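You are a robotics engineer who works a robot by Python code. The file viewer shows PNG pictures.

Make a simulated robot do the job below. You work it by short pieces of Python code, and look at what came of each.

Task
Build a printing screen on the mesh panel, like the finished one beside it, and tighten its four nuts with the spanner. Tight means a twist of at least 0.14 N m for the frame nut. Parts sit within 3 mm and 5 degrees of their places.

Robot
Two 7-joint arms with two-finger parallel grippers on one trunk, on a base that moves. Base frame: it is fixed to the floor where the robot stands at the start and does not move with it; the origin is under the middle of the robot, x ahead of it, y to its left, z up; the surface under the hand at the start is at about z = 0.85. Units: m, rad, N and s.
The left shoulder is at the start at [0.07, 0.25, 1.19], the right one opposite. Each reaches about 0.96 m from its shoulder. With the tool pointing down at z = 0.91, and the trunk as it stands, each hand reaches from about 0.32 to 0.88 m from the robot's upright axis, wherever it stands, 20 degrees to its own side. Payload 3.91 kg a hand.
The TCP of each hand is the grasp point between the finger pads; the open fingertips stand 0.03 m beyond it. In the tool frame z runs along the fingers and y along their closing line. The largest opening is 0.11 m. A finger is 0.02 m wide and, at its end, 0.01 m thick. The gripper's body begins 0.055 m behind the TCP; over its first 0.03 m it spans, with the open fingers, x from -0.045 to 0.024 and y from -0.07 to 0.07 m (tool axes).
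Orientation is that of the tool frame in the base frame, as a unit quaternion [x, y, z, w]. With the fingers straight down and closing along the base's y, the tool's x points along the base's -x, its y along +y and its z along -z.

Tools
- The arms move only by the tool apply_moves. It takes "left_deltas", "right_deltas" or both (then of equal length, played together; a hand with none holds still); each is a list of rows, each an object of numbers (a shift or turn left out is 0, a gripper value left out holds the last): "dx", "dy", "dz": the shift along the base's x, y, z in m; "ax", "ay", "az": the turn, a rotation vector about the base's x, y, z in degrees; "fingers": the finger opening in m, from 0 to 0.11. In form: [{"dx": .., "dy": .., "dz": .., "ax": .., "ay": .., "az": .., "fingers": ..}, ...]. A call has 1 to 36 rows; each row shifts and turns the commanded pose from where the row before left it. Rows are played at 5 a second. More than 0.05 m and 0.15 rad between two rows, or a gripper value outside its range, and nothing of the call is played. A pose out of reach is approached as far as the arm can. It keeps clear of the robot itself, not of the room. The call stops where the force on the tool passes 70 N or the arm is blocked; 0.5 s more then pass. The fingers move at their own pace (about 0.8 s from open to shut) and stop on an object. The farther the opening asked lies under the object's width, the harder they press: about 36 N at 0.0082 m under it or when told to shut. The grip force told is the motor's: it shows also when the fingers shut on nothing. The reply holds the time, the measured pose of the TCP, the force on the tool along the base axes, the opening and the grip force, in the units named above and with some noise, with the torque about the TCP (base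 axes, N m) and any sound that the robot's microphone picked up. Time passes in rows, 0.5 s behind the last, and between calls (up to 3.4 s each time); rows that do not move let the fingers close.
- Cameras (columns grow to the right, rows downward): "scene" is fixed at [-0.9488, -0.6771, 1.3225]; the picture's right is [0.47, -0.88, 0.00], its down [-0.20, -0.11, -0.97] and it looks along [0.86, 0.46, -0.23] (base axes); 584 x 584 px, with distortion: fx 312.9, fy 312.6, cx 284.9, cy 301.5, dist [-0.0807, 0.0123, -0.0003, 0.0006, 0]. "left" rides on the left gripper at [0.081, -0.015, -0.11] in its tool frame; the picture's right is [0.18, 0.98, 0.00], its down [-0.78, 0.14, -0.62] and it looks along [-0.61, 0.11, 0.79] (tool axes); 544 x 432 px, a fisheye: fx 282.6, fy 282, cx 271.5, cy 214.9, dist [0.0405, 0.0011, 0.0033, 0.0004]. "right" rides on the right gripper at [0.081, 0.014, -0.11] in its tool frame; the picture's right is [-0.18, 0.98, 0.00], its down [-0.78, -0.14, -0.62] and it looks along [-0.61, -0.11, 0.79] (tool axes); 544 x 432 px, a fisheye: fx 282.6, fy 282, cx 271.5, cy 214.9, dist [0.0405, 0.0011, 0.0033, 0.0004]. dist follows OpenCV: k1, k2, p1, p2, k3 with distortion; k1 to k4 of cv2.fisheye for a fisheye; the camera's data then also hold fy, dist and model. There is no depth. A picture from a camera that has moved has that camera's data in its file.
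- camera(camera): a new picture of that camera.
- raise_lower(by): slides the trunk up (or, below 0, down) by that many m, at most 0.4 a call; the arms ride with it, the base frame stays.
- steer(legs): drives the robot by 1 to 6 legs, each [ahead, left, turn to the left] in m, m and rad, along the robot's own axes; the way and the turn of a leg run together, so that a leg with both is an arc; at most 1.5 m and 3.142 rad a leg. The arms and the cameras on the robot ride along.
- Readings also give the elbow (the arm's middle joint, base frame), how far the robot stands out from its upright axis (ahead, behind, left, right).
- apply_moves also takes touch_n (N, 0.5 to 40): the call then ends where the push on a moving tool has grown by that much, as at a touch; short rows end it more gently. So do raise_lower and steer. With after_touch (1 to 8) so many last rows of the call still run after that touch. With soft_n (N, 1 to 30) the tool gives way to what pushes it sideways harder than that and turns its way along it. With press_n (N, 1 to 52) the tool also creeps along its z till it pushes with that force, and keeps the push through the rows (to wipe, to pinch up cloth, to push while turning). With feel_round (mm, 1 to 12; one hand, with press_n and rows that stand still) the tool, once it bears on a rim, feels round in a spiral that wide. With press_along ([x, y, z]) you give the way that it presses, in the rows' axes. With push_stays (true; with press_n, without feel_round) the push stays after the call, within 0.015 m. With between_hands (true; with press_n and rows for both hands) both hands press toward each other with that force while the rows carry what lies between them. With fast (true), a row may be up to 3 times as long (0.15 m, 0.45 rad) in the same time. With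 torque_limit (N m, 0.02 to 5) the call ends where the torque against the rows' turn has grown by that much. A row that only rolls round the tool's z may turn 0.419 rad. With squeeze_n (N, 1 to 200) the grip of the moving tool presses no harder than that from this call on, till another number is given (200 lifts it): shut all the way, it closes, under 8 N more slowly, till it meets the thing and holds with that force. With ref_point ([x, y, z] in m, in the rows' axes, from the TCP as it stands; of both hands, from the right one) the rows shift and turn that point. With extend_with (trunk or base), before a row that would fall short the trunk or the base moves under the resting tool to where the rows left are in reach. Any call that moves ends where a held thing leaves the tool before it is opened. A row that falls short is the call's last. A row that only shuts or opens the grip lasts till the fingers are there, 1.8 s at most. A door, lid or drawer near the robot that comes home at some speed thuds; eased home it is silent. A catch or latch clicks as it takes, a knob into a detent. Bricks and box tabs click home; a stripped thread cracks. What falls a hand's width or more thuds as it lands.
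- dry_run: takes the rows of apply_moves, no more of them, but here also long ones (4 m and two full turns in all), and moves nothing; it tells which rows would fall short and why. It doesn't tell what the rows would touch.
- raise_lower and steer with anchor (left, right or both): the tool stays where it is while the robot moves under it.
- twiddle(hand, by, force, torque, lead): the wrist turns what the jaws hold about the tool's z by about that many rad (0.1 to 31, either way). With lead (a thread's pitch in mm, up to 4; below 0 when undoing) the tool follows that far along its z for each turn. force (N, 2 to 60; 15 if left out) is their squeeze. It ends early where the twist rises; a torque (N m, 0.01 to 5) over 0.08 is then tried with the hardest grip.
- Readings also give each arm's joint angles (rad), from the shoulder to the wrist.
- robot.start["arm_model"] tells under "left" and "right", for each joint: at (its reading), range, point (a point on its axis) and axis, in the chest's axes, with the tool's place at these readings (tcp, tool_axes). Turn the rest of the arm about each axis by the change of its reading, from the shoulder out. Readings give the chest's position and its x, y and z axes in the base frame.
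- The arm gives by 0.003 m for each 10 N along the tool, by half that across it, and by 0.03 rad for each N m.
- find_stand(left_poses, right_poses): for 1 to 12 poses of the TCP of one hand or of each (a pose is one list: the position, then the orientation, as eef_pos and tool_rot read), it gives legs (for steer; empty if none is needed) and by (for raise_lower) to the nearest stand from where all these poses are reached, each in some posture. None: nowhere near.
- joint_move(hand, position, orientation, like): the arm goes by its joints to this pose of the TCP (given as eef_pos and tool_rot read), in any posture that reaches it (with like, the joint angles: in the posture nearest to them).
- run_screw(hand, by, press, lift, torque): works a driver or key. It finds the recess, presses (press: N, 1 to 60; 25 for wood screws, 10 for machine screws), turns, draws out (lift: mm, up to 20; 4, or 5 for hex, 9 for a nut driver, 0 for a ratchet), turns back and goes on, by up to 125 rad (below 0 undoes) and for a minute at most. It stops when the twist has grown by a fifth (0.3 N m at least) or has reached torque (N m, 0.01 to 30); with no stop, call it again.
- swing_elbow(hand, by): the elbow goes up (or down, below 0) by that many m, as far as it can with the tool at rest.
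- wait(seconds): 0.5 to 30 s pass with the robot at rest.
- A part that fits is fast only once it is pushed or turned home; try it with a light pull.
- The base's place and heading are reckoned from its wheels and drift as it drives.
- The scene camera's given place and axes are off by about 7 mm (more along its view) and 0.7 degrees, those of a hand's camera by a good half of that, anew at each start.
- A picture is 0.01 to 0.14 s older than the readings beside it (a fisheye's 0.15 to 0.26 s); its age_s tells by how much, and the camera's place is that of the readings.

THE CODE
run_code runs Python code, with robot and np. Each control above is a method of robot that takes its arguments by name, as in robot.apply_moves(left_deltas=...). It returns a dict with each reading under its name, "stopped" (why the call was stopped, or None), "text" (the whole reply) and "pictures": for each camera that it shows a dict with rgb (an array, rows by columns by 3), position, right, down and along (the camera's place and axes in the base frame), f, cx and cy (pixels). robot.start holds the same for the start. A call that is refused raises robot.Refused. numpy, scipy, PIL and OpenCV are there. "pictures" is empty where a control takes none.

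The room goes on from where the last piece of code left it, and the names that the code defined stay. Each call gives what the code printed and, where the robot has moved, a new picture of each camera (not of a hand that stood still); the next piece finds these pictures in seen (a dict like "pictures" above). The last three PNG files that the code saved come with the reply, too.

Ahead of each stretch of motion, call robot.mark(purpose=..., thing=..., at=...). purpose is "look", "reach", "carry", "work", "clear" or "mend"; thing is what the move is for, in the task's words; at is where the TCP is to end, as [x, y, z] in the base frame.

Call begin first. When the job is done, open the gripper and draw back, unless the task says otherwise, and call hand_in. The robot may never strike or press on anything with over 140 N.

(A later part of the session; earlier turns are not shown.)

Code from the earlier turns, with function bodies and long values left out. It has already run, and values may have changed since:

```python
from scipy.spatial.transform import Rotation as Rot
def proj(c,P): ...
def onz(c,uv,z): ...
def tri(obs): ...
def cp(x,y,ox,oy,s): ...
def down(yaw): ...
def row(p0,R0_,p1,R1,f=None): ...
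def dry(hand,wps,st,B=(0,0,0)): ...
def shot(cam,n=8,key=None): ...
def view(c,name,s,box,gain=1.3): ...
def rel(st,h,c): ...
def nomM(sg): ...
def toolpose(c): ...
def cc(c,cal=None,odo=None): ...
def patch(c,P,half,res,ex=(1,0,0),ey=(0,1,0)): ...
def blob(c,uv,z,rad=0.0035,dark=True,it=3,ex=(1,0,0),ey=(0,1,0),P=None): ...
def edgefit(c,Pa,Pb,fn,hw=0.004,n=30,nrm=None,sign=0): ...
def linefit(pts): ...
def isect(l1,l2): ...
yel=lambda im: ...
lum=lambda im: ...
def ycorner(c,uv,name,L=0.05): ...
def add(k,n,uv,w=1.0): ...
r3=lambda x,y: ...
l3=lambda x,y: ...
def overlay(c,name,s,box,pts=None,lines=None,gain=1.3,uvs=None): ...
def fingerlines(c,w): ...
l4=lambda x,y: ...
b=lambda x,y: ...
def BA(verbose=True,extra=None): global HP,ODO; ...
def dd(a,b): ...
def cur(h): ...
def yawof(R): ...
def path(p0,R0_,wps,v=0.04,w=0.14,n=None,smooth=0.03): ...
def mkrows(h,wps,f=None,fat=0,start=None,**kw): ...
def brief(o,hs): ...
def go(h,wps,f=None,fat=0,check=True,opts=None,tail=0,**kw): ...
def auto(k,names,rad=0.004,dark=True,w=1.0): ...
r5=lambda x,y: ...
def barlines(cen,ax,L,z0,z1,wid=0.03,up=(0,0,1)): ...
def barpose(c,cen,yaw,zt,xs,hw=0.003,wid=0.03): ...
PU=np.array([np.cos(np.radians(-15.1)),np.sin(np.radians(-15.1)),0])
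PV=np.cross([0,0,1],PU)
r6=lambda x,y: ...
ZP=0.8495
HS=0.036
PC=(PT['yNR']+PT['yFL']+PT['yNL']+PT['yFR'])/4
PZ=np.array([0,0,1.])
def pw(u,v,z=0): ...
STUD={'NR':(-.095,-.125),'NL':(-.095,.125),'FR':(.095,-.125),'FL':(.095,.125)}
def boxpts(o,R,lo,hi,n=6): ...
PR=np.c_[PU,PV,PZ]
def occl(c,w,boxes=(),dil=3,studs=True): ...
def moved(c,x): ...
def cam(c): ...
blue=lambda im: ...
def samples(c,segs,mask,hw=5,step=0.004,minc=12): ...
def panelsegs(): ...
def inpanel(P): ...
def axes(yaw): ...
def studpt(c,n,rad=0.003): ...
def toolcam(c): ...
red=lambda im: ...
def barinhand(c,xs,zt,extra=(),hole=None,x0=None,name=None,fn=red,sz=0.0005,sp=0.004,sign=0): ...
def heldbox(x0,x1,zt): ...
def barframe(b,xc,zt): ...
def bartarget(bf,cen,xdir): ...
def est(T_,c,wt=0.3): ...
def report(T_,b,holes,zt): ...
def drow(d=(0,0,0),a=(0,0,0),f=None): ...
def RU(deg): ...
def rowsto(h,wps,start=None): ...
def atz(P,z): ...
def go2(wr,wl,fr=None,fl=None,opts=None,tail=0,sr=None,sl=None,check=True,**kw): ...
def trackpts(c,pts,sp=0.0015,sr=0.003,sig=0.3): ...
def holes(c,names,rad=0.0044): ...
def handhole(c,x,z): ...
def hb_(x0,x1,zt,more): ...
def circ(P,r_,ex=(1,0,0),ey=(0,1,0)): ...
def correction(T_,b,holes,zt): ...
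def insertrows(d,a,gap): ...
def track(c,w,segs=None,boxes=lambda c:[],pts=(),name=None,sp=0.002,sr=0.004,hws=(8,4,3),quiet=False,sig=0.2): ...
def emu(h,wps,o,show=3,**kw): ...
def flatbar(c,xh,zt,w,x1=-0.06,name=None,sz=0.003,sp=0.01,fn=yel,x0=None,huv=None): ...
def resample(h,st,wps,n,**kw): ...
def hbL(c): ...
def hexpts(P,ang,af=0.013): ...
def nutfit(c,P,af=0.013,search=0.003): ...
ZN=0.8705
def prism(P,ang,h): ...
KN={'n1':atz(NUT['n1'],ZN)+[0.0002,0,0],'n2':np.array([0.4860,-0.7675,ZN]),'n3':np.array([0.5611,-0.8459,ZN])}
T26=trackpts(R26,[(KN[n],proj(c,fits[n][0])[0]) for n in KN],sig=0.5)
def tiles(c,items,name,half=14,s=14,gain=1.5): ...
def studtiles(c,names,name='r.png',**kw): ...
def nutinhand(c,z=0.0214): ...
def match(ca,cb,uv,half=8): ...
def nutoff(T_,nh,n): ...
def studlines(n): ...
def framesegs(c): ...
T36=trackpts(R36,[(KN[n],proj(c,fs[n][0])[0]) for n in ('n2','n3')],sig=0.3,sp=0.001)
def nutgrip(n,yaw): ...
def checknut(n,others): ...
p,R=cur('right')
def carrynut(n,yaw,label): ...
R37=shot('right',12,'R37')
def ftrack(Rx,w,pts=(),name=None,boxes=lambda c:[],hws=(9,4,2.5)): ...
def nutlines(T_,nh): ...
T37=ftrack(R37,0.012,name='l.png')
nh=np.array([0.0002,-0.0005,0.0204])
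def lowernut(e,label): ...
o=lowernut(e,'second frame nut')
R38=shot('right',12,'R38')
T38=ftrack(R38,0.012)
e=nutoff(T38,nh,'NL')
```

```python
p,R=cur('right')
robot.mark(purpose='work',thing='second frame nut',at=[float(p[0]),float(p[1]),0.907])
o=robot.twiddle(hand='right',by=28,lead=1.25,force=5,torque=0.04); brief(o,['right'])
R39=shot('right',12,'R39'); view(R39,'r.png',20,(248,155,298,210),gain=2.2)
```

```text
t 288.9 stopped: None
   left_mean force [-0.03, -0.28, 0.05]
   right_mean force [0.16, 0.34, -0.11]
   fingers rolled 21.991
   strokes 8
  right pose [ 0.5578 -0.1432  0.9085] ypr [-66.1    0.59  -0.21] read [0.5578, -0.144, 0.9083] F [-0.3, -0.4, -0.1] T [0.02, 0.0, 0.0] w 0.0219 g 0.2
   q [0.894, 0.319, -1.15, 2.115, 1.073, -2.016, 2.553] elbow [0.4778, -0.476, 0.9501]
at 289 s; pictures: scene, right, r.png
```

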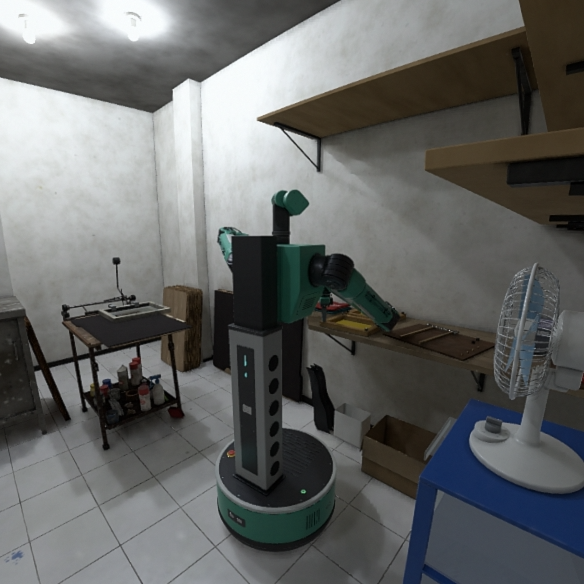

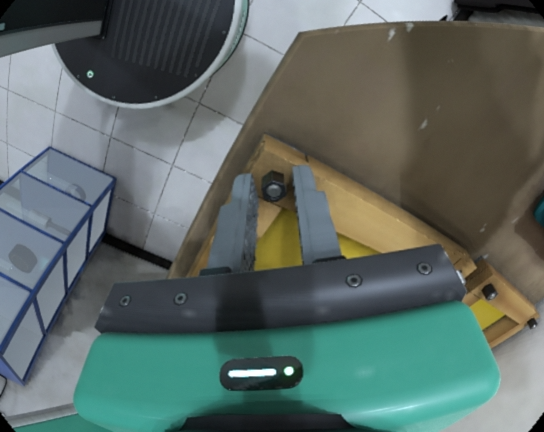

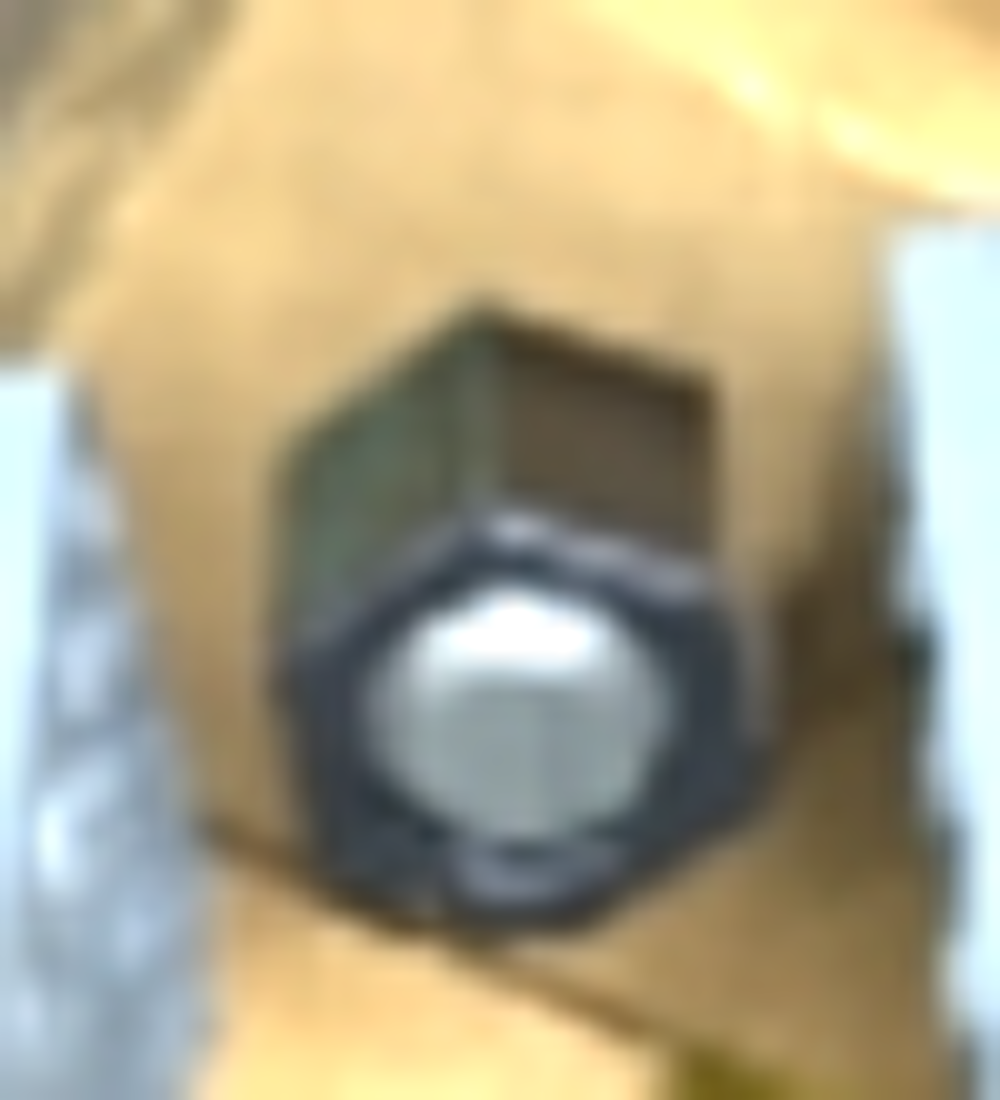

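```python
p,R=cur('right')
robot.mark(purpose='work',thing='second frame nut',at=[float(p[0]),float(p[1]),0.907])
o=robot.swing_elbow(hand='right',by=0.2); brief(o,['right'])
o=robot.twiddle(hand='right',by=6,lead=1.25,force=5,torque=0.04); brief(o,['right'])
R40=shot('right',12,'R40'); view(R40,'r.png',20,(248,155,298,210),gain=2.2)
```

```text
t 290.5 stopped: None
  right pose [ 0.5576 -0.1429  0.9086] ypr [-66.09   0.54  -0.29] read [0.5576, -0.1437, 0.9084] F [-0.7, 0.7, 0.6] T [0.01, -0.04, -0.02] w 0.0219 g 0.0
   q [1.475, 0.393, -1.731, 2.114, 1.398, -1.454, 2.749] elbow [0.5441, -0.5096, 1.1507]
t 310.9 stopped: the twist at the wrist rose to the torque asked for
   left_mean force [0.2, -0.15, 0.14]
   right_mean force [0.03, 0.01, -0.42]
   fingers rolled 2.339
   strokes 3
  right pose [ 0.5574 -0.1439  0.9095] ypr [28.32  0.93 -0.06] read [0.5576, -0.1435, 0.9086] F [-0.8, 0.0, 0.7] T [0.02, 0.03, 0.0] w 0.0218 g 0.0
   q [1.417, 0.4, -1.672, 2.112, 1.379, -1.506, 1.087] elbow [0.5427, -0.5162, 1.1281]
at 311 s; pictures: scene, right, r.png
```

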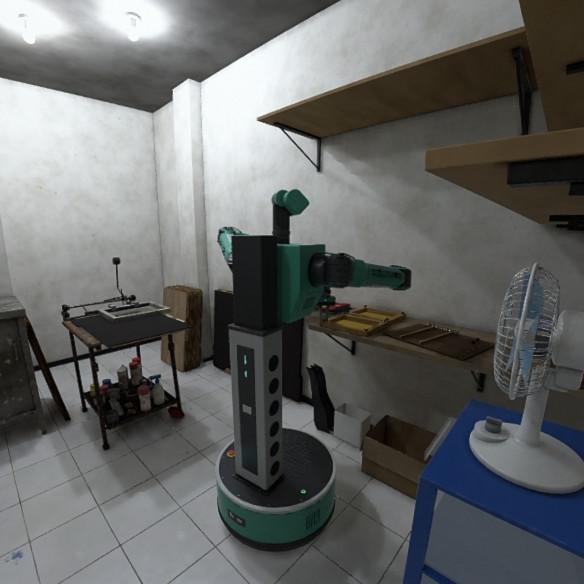

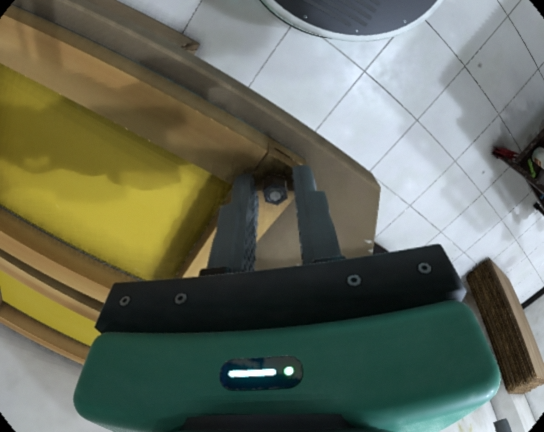

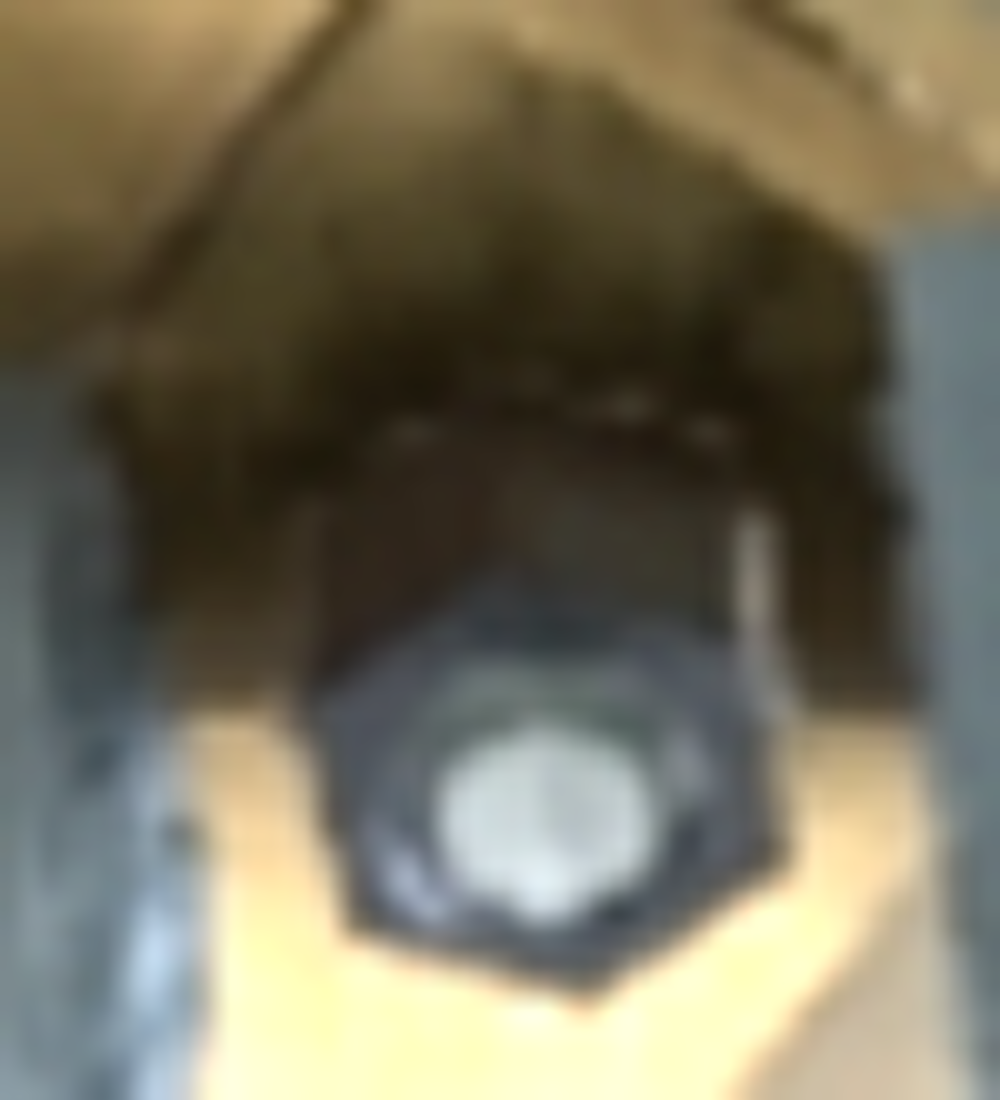

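```python
PC0=PC.copy(); PU0=PU.copy(); PV0=PV.copy()
def rebase(Rx,T_):
    global PC,PU,PV,PR
    p0,R0_=toolpose(Rx); p1,R1_=T_['tool']; a=Rot.from_matrix(R0_@R1_.T).as_rotvec()[2]; Rz=Rot.from_euler('z',a)
    PC=atz(p0+Rz.apply(PC-p1),ZP); PU=Rz.apply(PU); PV=Rz.apply(PV); PR=np.c_[PU,PV,PZ]
    print('panel moved mm',(PC-PC0)*1e3,'heading',np.degrees(np.arctan2(PU[1],PU[0])))
T40=ftrack(R40,0.022,name='l.png',hws=(12,5,2.5)); rebase(R40,T40)
p,R=cur('right')
robot.mark(purpose='reach',thing='third frame nut',at=[float(KN['n3'][0]),float(KN['n3'][1]),0.891])
o=go('right',[(atz(p,0.955),R),(atz(KN['n3'],0.955)+PV*0.03,down(84)),(atz(KN['n3'],0.915),down(86))],f=0.024,fat=3,v=0.042,smooth=0.02,tail=2)
```

```text
track: n 137 med 0.07 corr mm/mrad [-2.4  2.8 -0.6  5.7  5.   3.2] sd [0.3  0.31 0.58 2.51 2.21 1.53] bias -0.05 {0: (27, 0.02), 2: (28, 0.02), 3: (5, 0.0), 4: (38, -0.05), 6: (39, -0.03)} pts []
panel moved mm [ 1.9507 -3.0297  0.    ] heading -15.282619289660685
t 316.2 stopped: None
   left_mean force [0.01, 0.23, 0.0]
   right_mean force [0.21, -0.35, -0.09]
   right joints allow a turn about the tool's z of [4.712, -1.222]
  right pose [ 0.559  -0.8443  0.9168] ypr [86.19  0.02  0.26] read [0.5602, -0.8436, 0.9157] F [1.5, -0.5, 0.1] T [0.0, -0.01, -0.01] w 0.0238 g 0.2
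   q [1.379, 1.426, -1.574, 1.288, 1.602, -1.377, -1.789] elbow [0.2126, -0.7244, 1.1786]
at 316 s; pictures: scene, right, l.png
```

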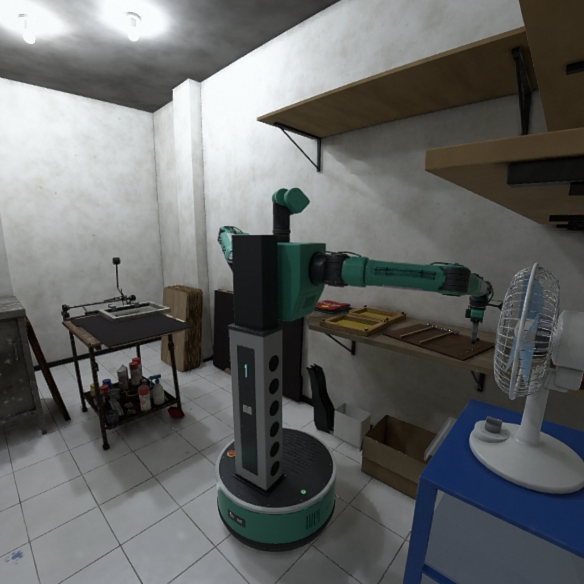

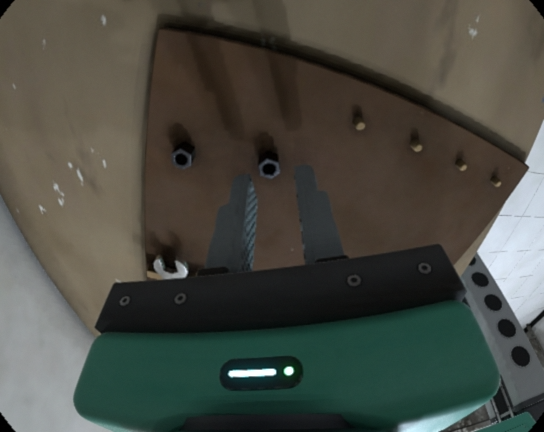

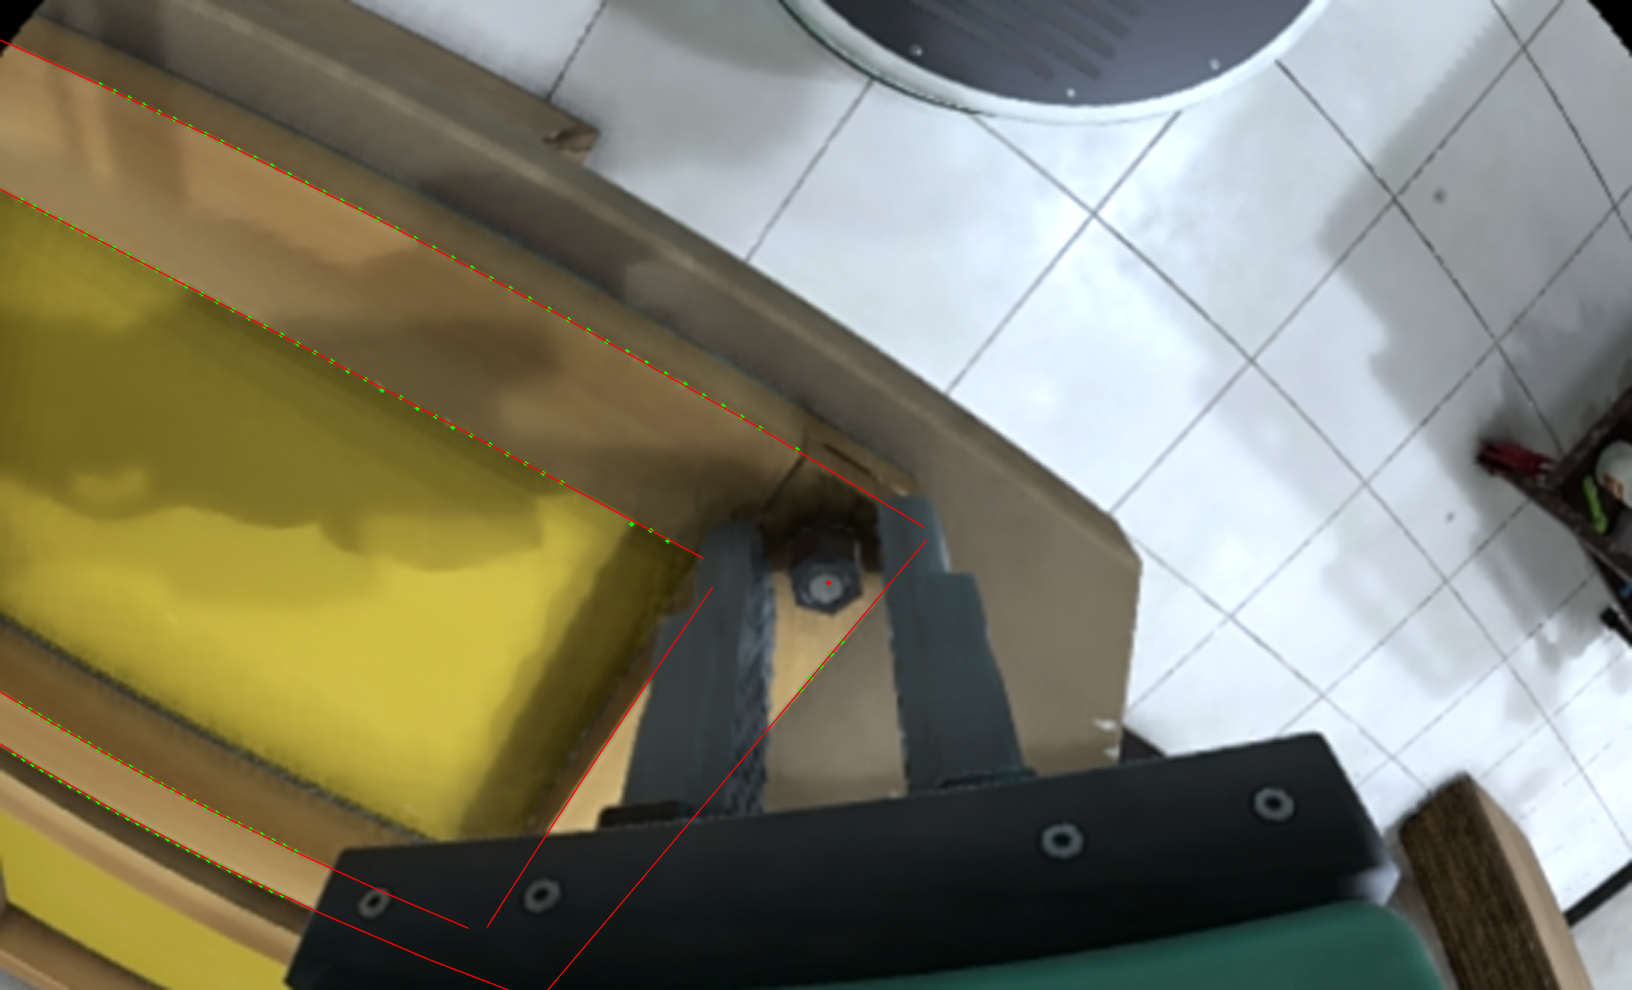

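```python
R41=shot('right',10,'R41'); c=cam(R41)
PEG=[]
for a_,b_ in (((255,87),(377,25)),((186,78),(297,39)),((122,74),(215,61)),((67,74),(145,87))):
    ua,_=blob(T26,a_,0.866,0.003,False); ub,_=blob(T36,b_,0.866,0.003,False); P,e=tri([(T26,ua),(T36,ub)]); PEG.append(P); print(P,e)
def pegpts(c):
    out=[]
    for P in PEG:
        uv=proj(c,P)[0]
        if 8<uv[0]<535 and 8<uv[1]<235 and not (205<uv[0]<345 and uv[1]>160):
            u2,d=blob(c,None,None,0.003,False,P=P,it=5); out.append((P,u2))
    return out
fs={n:nutfit(c,KN[n]) for n in ('n3','n4')}; [print(n,f) for n,f in fs.items()]
T41=trackpts(R41,[(KN[n],proj(c,fs[n][0])[0]) for n in ('n3','n4')]+pegpts(c),sig=0.6,sp=0.001)
for n in fs: KN[n]=onz(T41,proj(c,fs[n][0]),ZN)[0]; print(n,KN[n])
print(T41['tool'][0])
yw=fs['n3'][1]+30; gN=nutgrip('n3',yw); assert abs(yw-86)<4
robot.mark(purpose='reach',thing='third frame nut',at=[float(a) for a in gN])
o=go('right',[(gN,down(yw))],start=est(T41,R41),v=0.012,tail=2)
def checknut(n,others):
    Rx=shot('right',10); c=cam(Rx); f={k:nutfit(c,KN[k]) for k in [n]+others}
    T_=trackpts(Rx,[(KN[k],proj(c,f[k][0])[0]) for k in f]+pegpts(c),sig=0.5,sp=0.001); p,R=T_['tool']; nh=R.T@(onz(T_,proj(c,f[n][0]),ZN)[0]-p); print('nut in tool',nh,'angle',f[n][1],yawof(Rot.from_matrix(R))); return nh
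nh=checknut('n3',['n4'])
```

```text
[ 0.3836 -0.7931  0.865 ] [array([0.1, 0.2]), array([-0.2, -0.2])]
[ 0.4225 -0.8154  0.8651] [array([-0., -0.]), array([0., 0.])]
[ 0.4613 -0.8379  0.865 ] [array([-0.1, -0.2]), array([0.2, 0.2])]
[ 0.4994 -0.8597  0.8661] [array([-0., -0.]), array([0.1, 0. ])]
n3 (array([ 0.5624, -0.8461,  0.8705]), np.float64(55.805054713949765), np.float64(0.01267877854826905), np.float64(0.008367626951916052), np.float64(34.13141540787246))
n4 (array([ 0.6139, -0.867 ,  0.8705]), np.float64(39.63457384524606), np.float64(0.012983550060326829), np.float64(0.008167532251876726), np.float64(43.12158499618441))
corr [-1.5 -0.3  0.9 -0.8 -0.5  0.6] res [-0.3  0.1 -0.2 -0.  -0.2 -0.1 -0.1 -0.2  0.4 -0.5  1.6  0.7]
n3 [ 0.5611 -0.846   0.8705]
n4 [ 0.613  -0.8669  0.8705]
[ 0.5575 -0.8447  0.9177]
t 317.4 stopped: None
   left_mean force [-0.17, 0.39, 0.16]
   right_mean force [-0.57, -0.51, 4.33]
   right joints allow a turn about the tool's z of [4.712, -1.222]
  right pose [ 0.5626 -0.8453  0.89  ] ypr [85.73  0.02 -0.03] read [0.5638, -0.8458, 0.8897] F [-1.8, 0.1, 4.7] T [0.03, 0.08, 0.02] w 0.0238 g 0.1
   q [1.332, 1.4, -1.587, 1.258, 1.609, -1.316, -1.785] elbow [0.2226, -0.7215, 1.1705]
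corr [-0.9  0.5  1.1 -0.9 -2.2  1.3] res [ 0.1  0.2 -0.3 -0.   0.1 -0.2 -0.2 -0.1 -0.2 -0.4  2.   0.8]
nut in tool [0.0014 0.0006 0.0206] angle 55.76012744899673 [85.804  -0.1028 -0.0766]
at 317 s; pictures: scene, right
```

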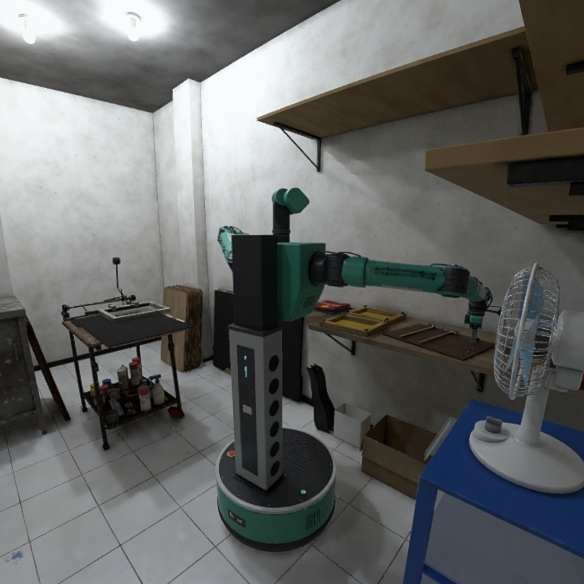

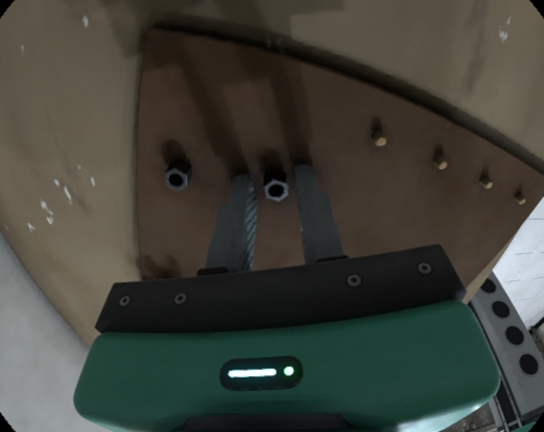

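```python
p,R=cur('right')
o=robot.apply_moves(right_deltas=[drow(R.apply([0.0012,0.0010,-0.003]),f=0.019),drow(),drow(f=0.0)]); brief(o,['right'])
R42=shot('right',10,'R42'); c=cam(R42); f=nutfit(c,KN['n4'])
T42=trackpts(R42,[(KN['n4'],proj(c,f[0])[0])]+pegpts(c)[:3],sig=0.5,sp=0.001); p,R=T42['tool']; nh=R.T@(KN['n3']-p); print(nh)
nh=nutinhand(R42,nh[2])
if 0.011<o['right_width']<0.0135: o=carrynut('FL',100,'third frame nut')
```

```text
t 318.5 stopped: None
   left_mean force [0.09, -0.1, -0.08]
   right_mean force [-0.01, 0.03, 0.08]
   right joints allow a turn about the tool's z of [4.712, -1.222]
  right pose [ 0.5631 -0.8469  0.8904] ypr [85.78  0.12  0.22] read [0.5612, -0.8459, 0.8909] F [0.9, -0.1, -1.0] T [0.01, 0.03, 0.01] w 0.012 g 35.9
   q [1.333, 1.403, -1.583, 1.257, 1.611, -1.323, -1.789] elbow [0.2221, -0.7223, 1.1725]
corr [-1.1  1.1 -0.4 -0.1 -1.5  3.8] res [ 0.2  0.6  0.   0.3 -0.2 -0.1  0.1 -2. ]
[0.0003 0.0008 0.0195]
nut in hand [ 0.001  -0.0004  0.0195] 0.007864094358593228
t 324.3 stopped: None
   left_mean force [-0.09, -0.04, 0.09]
   right_mean force [0.04, 0.01, -0.29]
   right joints allow a turn about the tool's z of [3.665, -2.269]
  right pose [ 0.7416 -0.1929  0.936 ] ypr [100.07  -0.2    0.02] read [0.742, -0.1922, 0.9346] F [0.5, 0.0, -0.2] T [0.02, -0.03, 0.04] w 0.012 g 35.7
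   q [1.438, 0.389, -1.566, 1.611, 1.44, -1.527, -0.667] elbow [0.546, -0.5048, 1.1446]
at 324 s; pictures: scene, right
```

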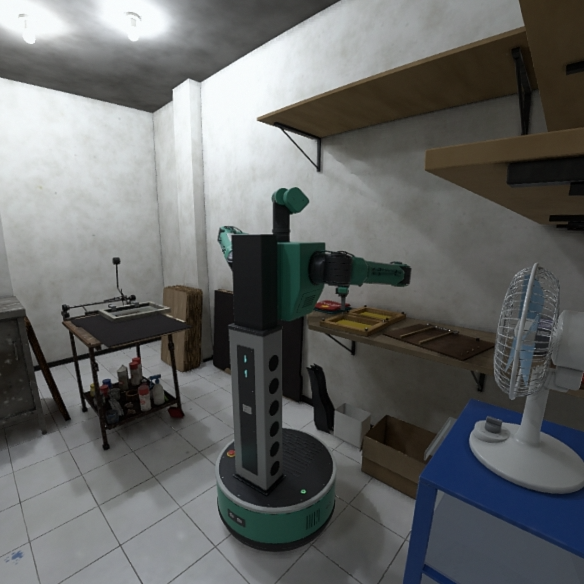

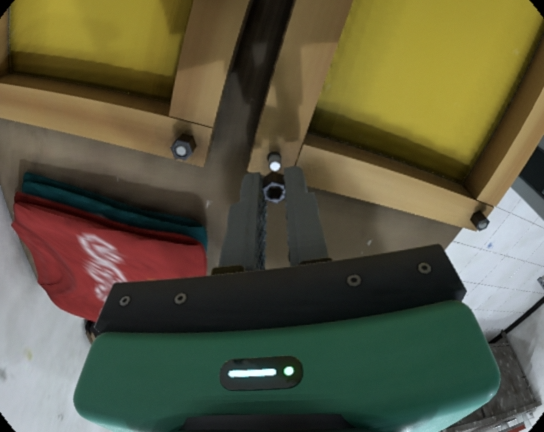

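```python
R43=shot('right',12,'R43'); T43=ftrack(R43,0.012,name='l.png')
overlay(T43,'s.png',16,(245,140,305,210),lines=studlines('FL')+nutlines(T43,nh),gain=1.8); e=nutoff(T43,nh,'FL')
```

```text
track: n 155 med 0.11 corr mm/mrad [ 0.   1.6 -2.5  9.5  5.9  0.9] sd [0.13 0.34 0.52 2.57 2.49 1.31] bias 0.04 {0: (19, 0.16), 1: (33, -0.09), 2: (26, 0.19), 3: (33, -0.1), 4: (25, 0.03), 6: (19, 0.09)} pts []
stud - nut bottom, mm [  0.396   -0.9159 -16.5797] ypr [100.1266   0.1334   0.567 ]
at 324 s; pictures: l.png, s.png
```

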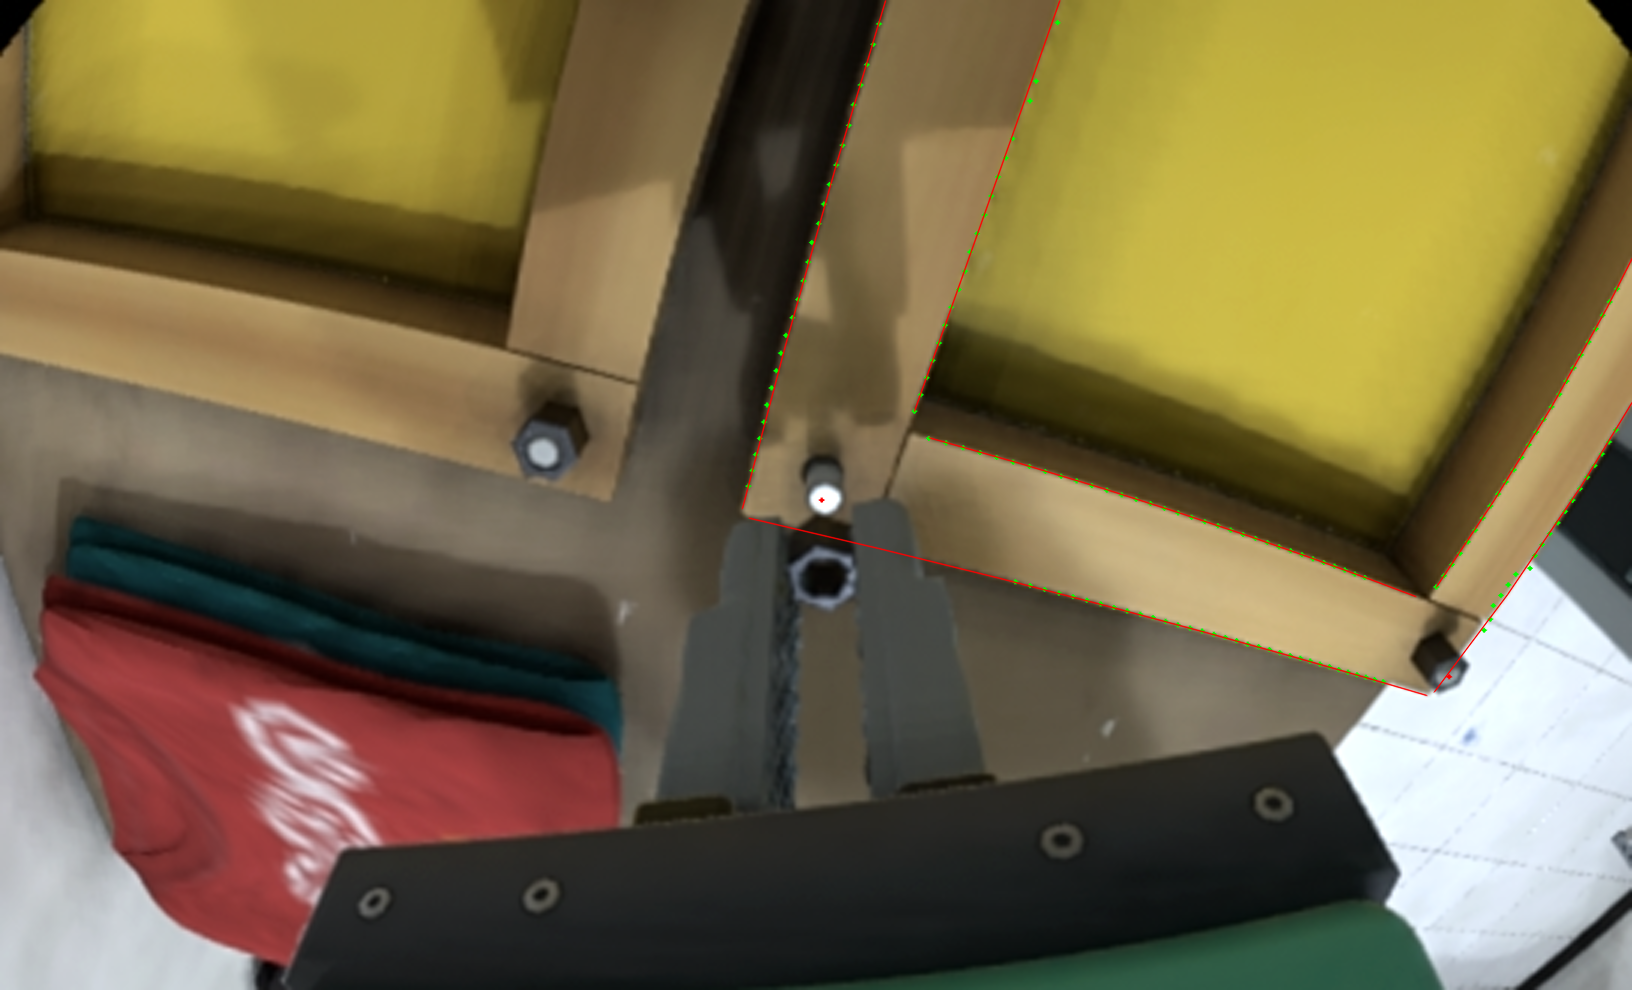

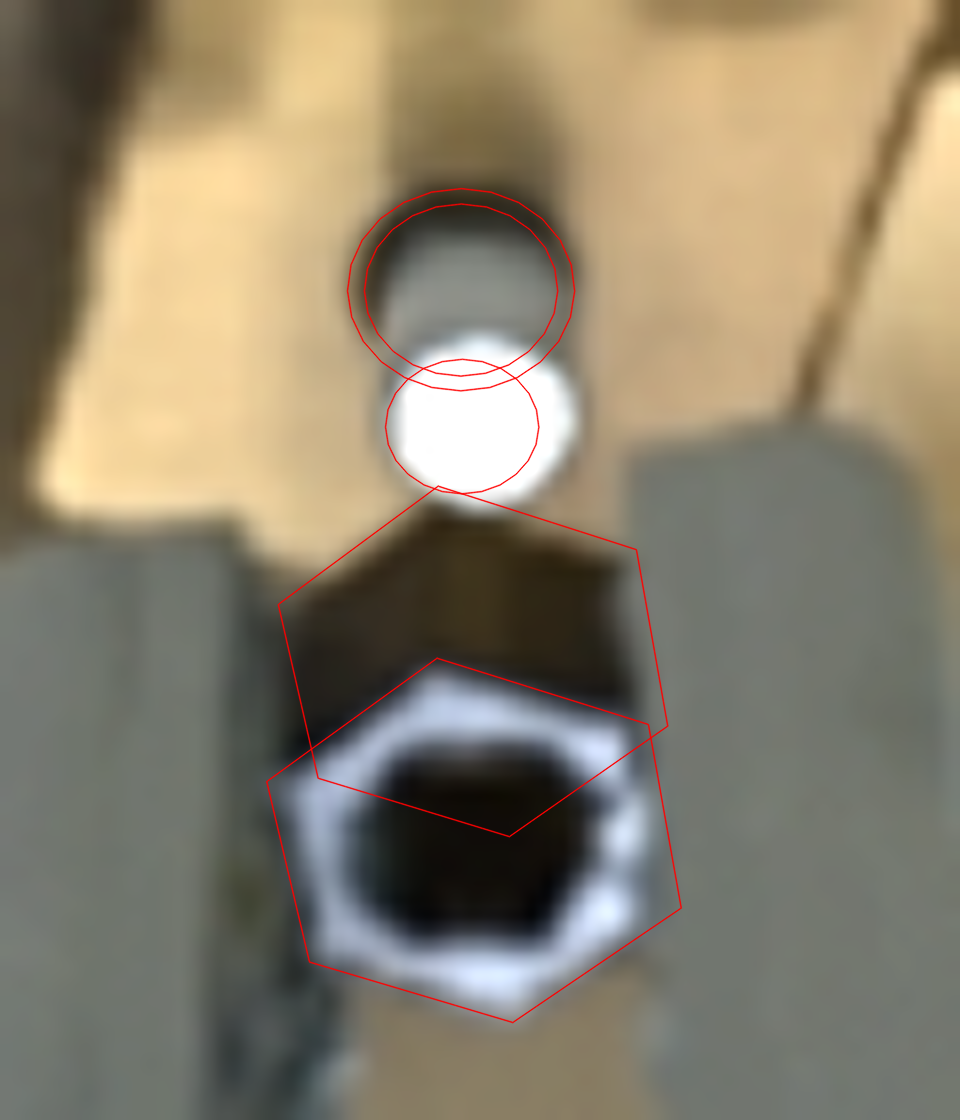

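```python
nh=np.array([0.0003,-0.0005,0.0203])
def nutoff2(T_,nh,uv):
    p,R=T_['tool']; e=onz(T_,uv,ZP+HS)[0]-(p+R@(nh+[0,0,0.012])); print('stud - nut bottom, mm',e*1e3); return e
e=nutoff2(T43,nh,cp(480,427,245,140,16))
o=lowernut(e,'third frame nut')
R44=shot('right',12,'R44'); T44=ftrack(R44,0.012); e=nutoff(T44,nh,'FL')
overlay(T44,'s.png',16,(245,140,305,210),lines=studlines('FL'),gain=1.8)
```

```text
stud - nut bottom, mm [ -0.3007  -1.6243 -15.7653]
t 326.3 stopped: stopped in row 7 (right hand): the force on the tool changed by as much as was asked; the commanded pose now lies on the row's line, as far along as the tool got
   right joints allow a turn about the tool's z of [3.665, -2.269]
   stopped in row 7 (right hand) the force on the tool changed by as much as was asked; the commanded pose now lies on the row's line, as far along as the tool got
  right pose [ 0.7412 -0.1939  0.9225] ypr [100.09  -0.21   0.05] read [0.7429, -0.1934, 0.9206] F [-0.2, -0.5, -0.9] T [0.0, -0.02, 0.0] w 0.012 g 36.0
   q [1.417, 0.391, -1.573, 1.602, 1.421, -1.511, -0.674] elbow [0.5419, -0.5076, 1.1382]
track: n 138 med 0.09 corr mm/mrad [ 1.6 -1.5 -3.3  8.8  5.8 -0.1] sd [0.1  0.37 0.56 2.93 2.67 1.6 ] bias 0.06 {0: (17, 0.08), 1: (33, -0.05), 2: (23, 0.21), 3: (30, -0.06), 4: (20, 0.02), 6: (15, 0.07)} pts []
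stud - nut bottom, mm [-0.7537  2.4841 -1.3624] ypr [100.0866   0.1158   0.5514]
at 326 s; pictures: scene, right, s.png
```

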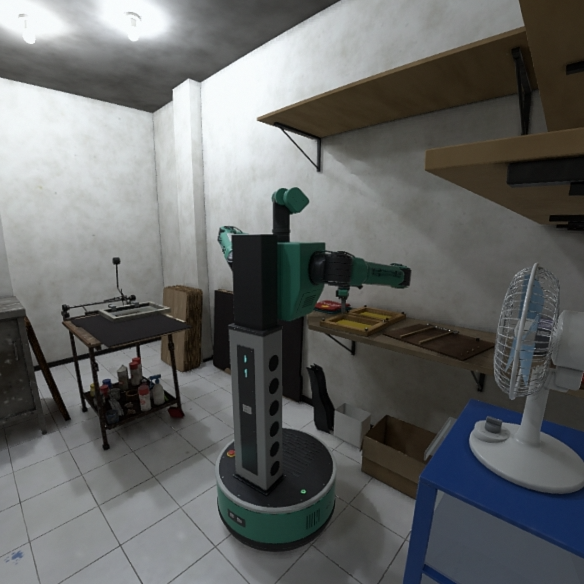

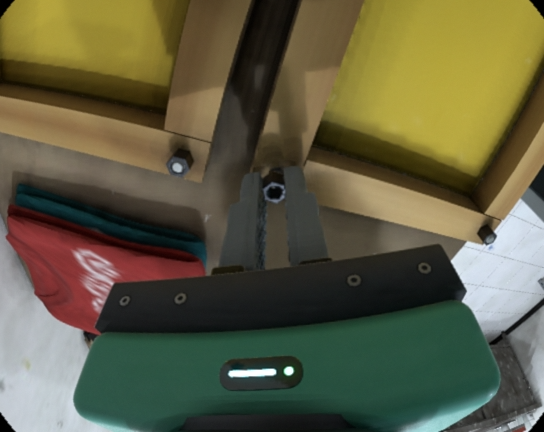

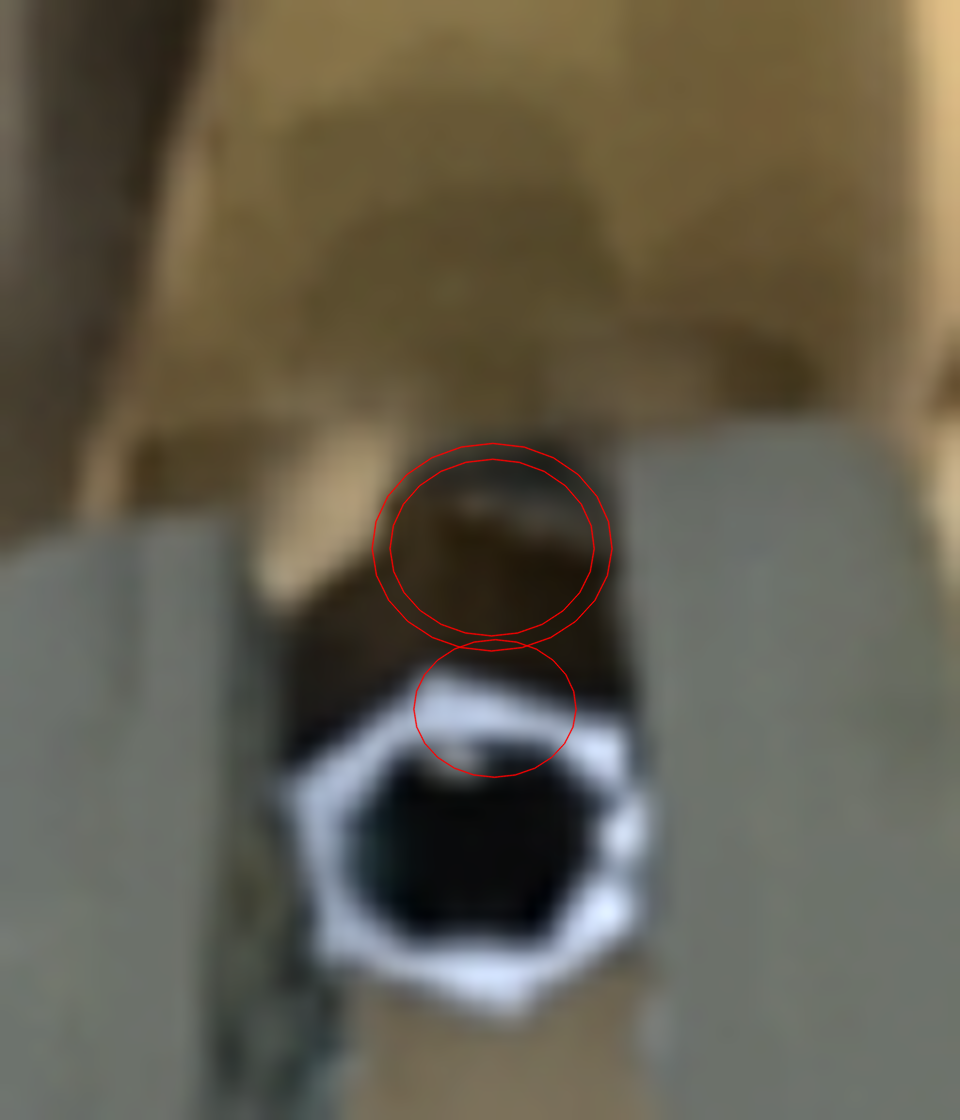

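```python
robot.mark(purpose='carry',thing='third frame nut',at=[0.741,-0.192,0.911])
o=robot.apply_moves(right_deltas=[drow((-0.0014,0.0022,0)),drow()]+[drow((0,0,-0.0012))]*12,touch_n=5); brief(o,['right'])
R44=shot('right',12,'R44'); T44=ftrack(R44,0.012); e=nutoff(T44,nh,'FL')
overlay(T44,'s.png',16,(245,140,305,210),lines=studlines('FL'),gain=1.8)
```

```text
t 329.2 stopped: stopped in row 12 (right hand): the force on the tool changed by as much as was asked; the commanded pose now lies on the row's line, as far along as the tool got
   right joints allow a turn about the tool's z of [3.84, -2.269]
   stopped in row 12 (right hand) the force on the tool changed by as much as was asked; the commanded pose now lies on the row's line, as far along as the tool got
  right pose [ 0.7392 -0.1934  0.9124] ypr [100.16  -0.21   0.05] read [0.7397, -0.1912, 0.913] F [-0.7, -1.0, -0.4] T [0.02, 0.04, 0.03] w 0.012 g 36.0
   q [1.403, 0.387, -1.578, 1.602, 1.408, -1.503, -0.67] elbow [0.5431, -0.5088, 1.1316]
track: n 127 med 0.13 corr mm/mrad [ 1.9 -0.  -2.1 10.9  8.  -3.1] sd [0.1  0.36 0.54 3.11 2.71 1.57] bias 0.08 {0: (18, 0.19), 1: (31, -0.08), 2: (22, 0.29), 3: (27, -0.11), 4: (17, 0.03), 6: (12, 0.07)} pts []
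stud - nut bottom, mm [1.0324 0.4709 7.499 ] ypr [99.9805  0.2484  0.669 ]
at 329 s; pictures: scene, right, s.png
```

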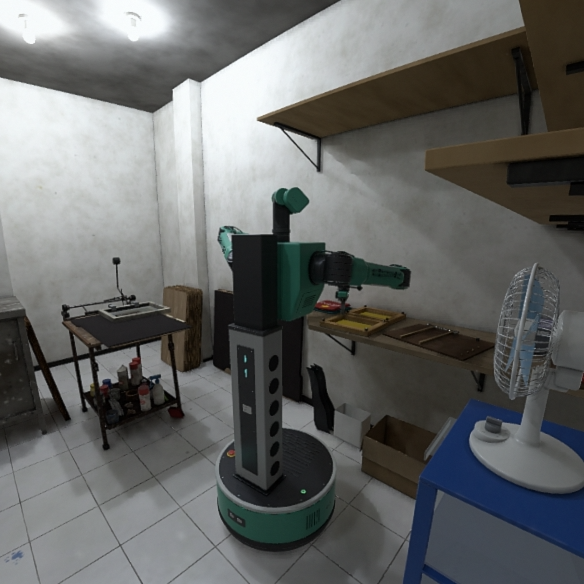

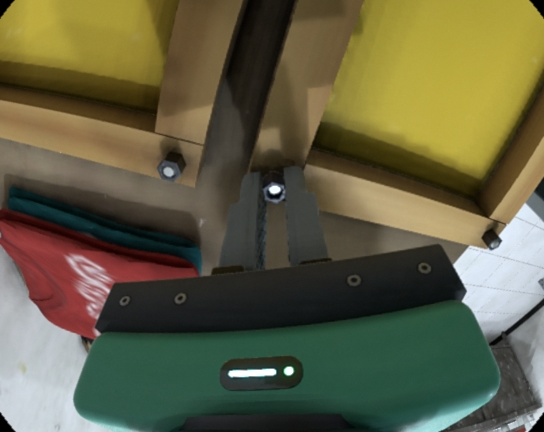

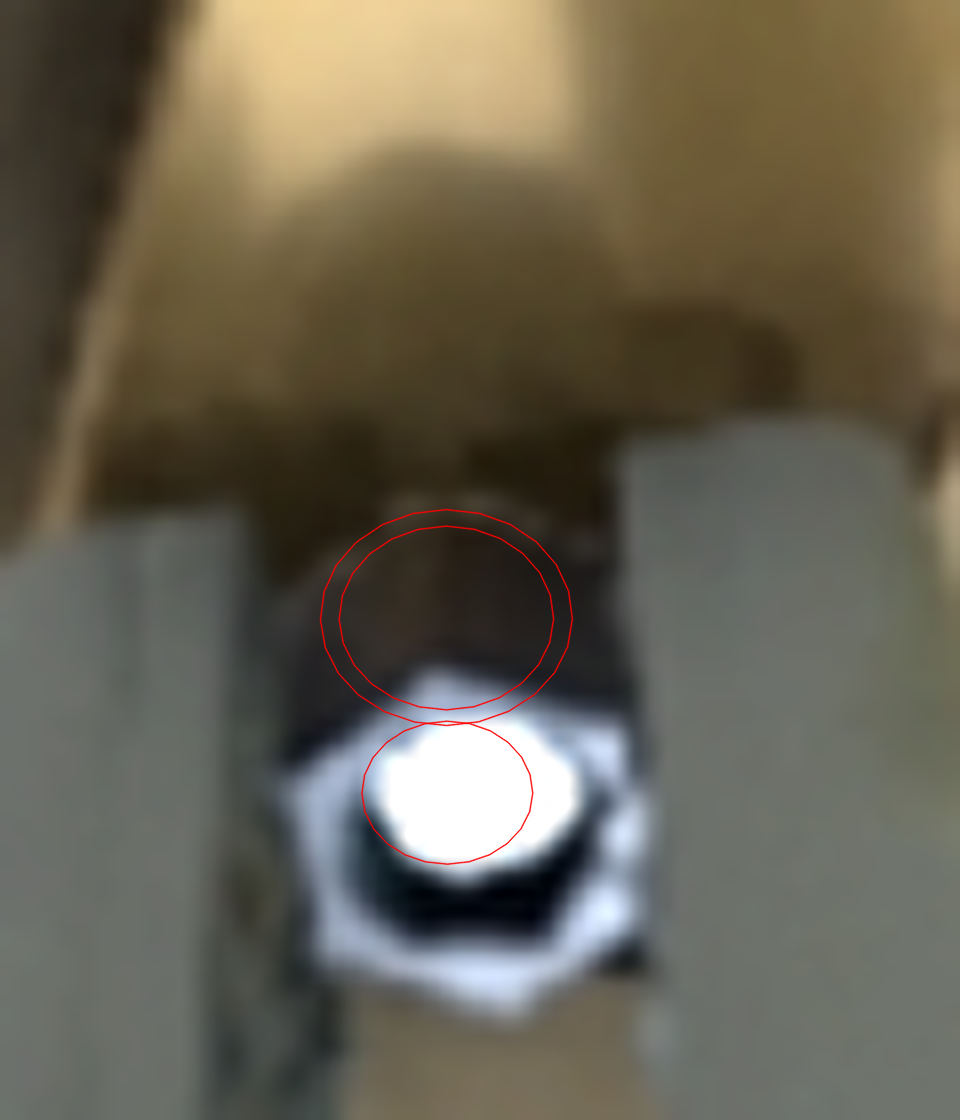

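```python
def spin(label):
    p,R=cur('right')
    robot.mark(purpose='work',thing=label,at=[float(p[0]),float(p[1]),0.907])
    o=robot.twiddle(hand='right',by=4*np.pi,lead=1.25,force=5,torque=0.04); brief(o,['right'])
    if o['stopped']: return o
    if o['right_elbow'][2]<1.09: o=robot.swing_elbow(hand='right',by=1.17-o['right_elbow'][2]); brief(o,['right'])
    o=robot.twiddle(hand='right',by=5*np.pi,lead=1.25,force=5,torque=0.04); brief(o,['right']); return o
o=spin('third frame nut')
R45=shot('right',12,'R45'); view(R45,'r.png',20,(248,155,298,210),gain=2.2)
```

```text
t 364.4 stopped: None
   left_mean force [-0.36, -0.06, 0.15]
   right_mean force [0.18, -0.11, -0.38]
   fingers rolled 12.566
   strokes 5
  right pose [ 0.7397 -0.1934  0.9125] ypr [-80.5    0.18  -0.62] read [0.7402, -0.1936, 0.9119] F [-0.2, -0.1, 0.1] T [-0.01, 0.03, 0.01] w 0.0218 g 0.0
   q [0.894, 0.204, -0.862, 1.6, 0.833, -2.019, 2.234] elbow [0.4951, -0.4353, 0.9585]
t 366.1 stopped: None
  right pose [ 0.7409 -0.1933  0.9122] ypr [-80.49   0.01  -0.49] read [0.7406, -0.1938, 0.9124] F [-0.2, 0.5, 1.0] T [0.0, 0.01, 0.0] w 0.0218 g 0.2
   q [1.504, 0.38, -1.716, 1.6, 1.496, -1.41, 2.494] elbow [0.5523, -0.504, 1.1661]
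t 413.2 stopped: the twist at the wrist rose to the torque asked for
   left_mean force [0.05, 0.01, 0.26]
   right_mean force [-0.1, 0.07, -0.14]
   fingers rolled 11.432
   strokes 6
  right pose [ 0.7403 -0.1954  0.9099] ypr [19.31 -0.85 -0.48] read [0.7396, -0.1964, 0.909] F [0.4, -0.1, -0.2] T [0.01, 0.02, -0.03] w 0.0218 g 0.1
   q [1.115, 0.346, -1.194, 1.613, 1.122, -1.777, 0.654] elbow [0.5192, -0.4902, 1.0343]
at 413 s; pictures: scene, right, r.png
```

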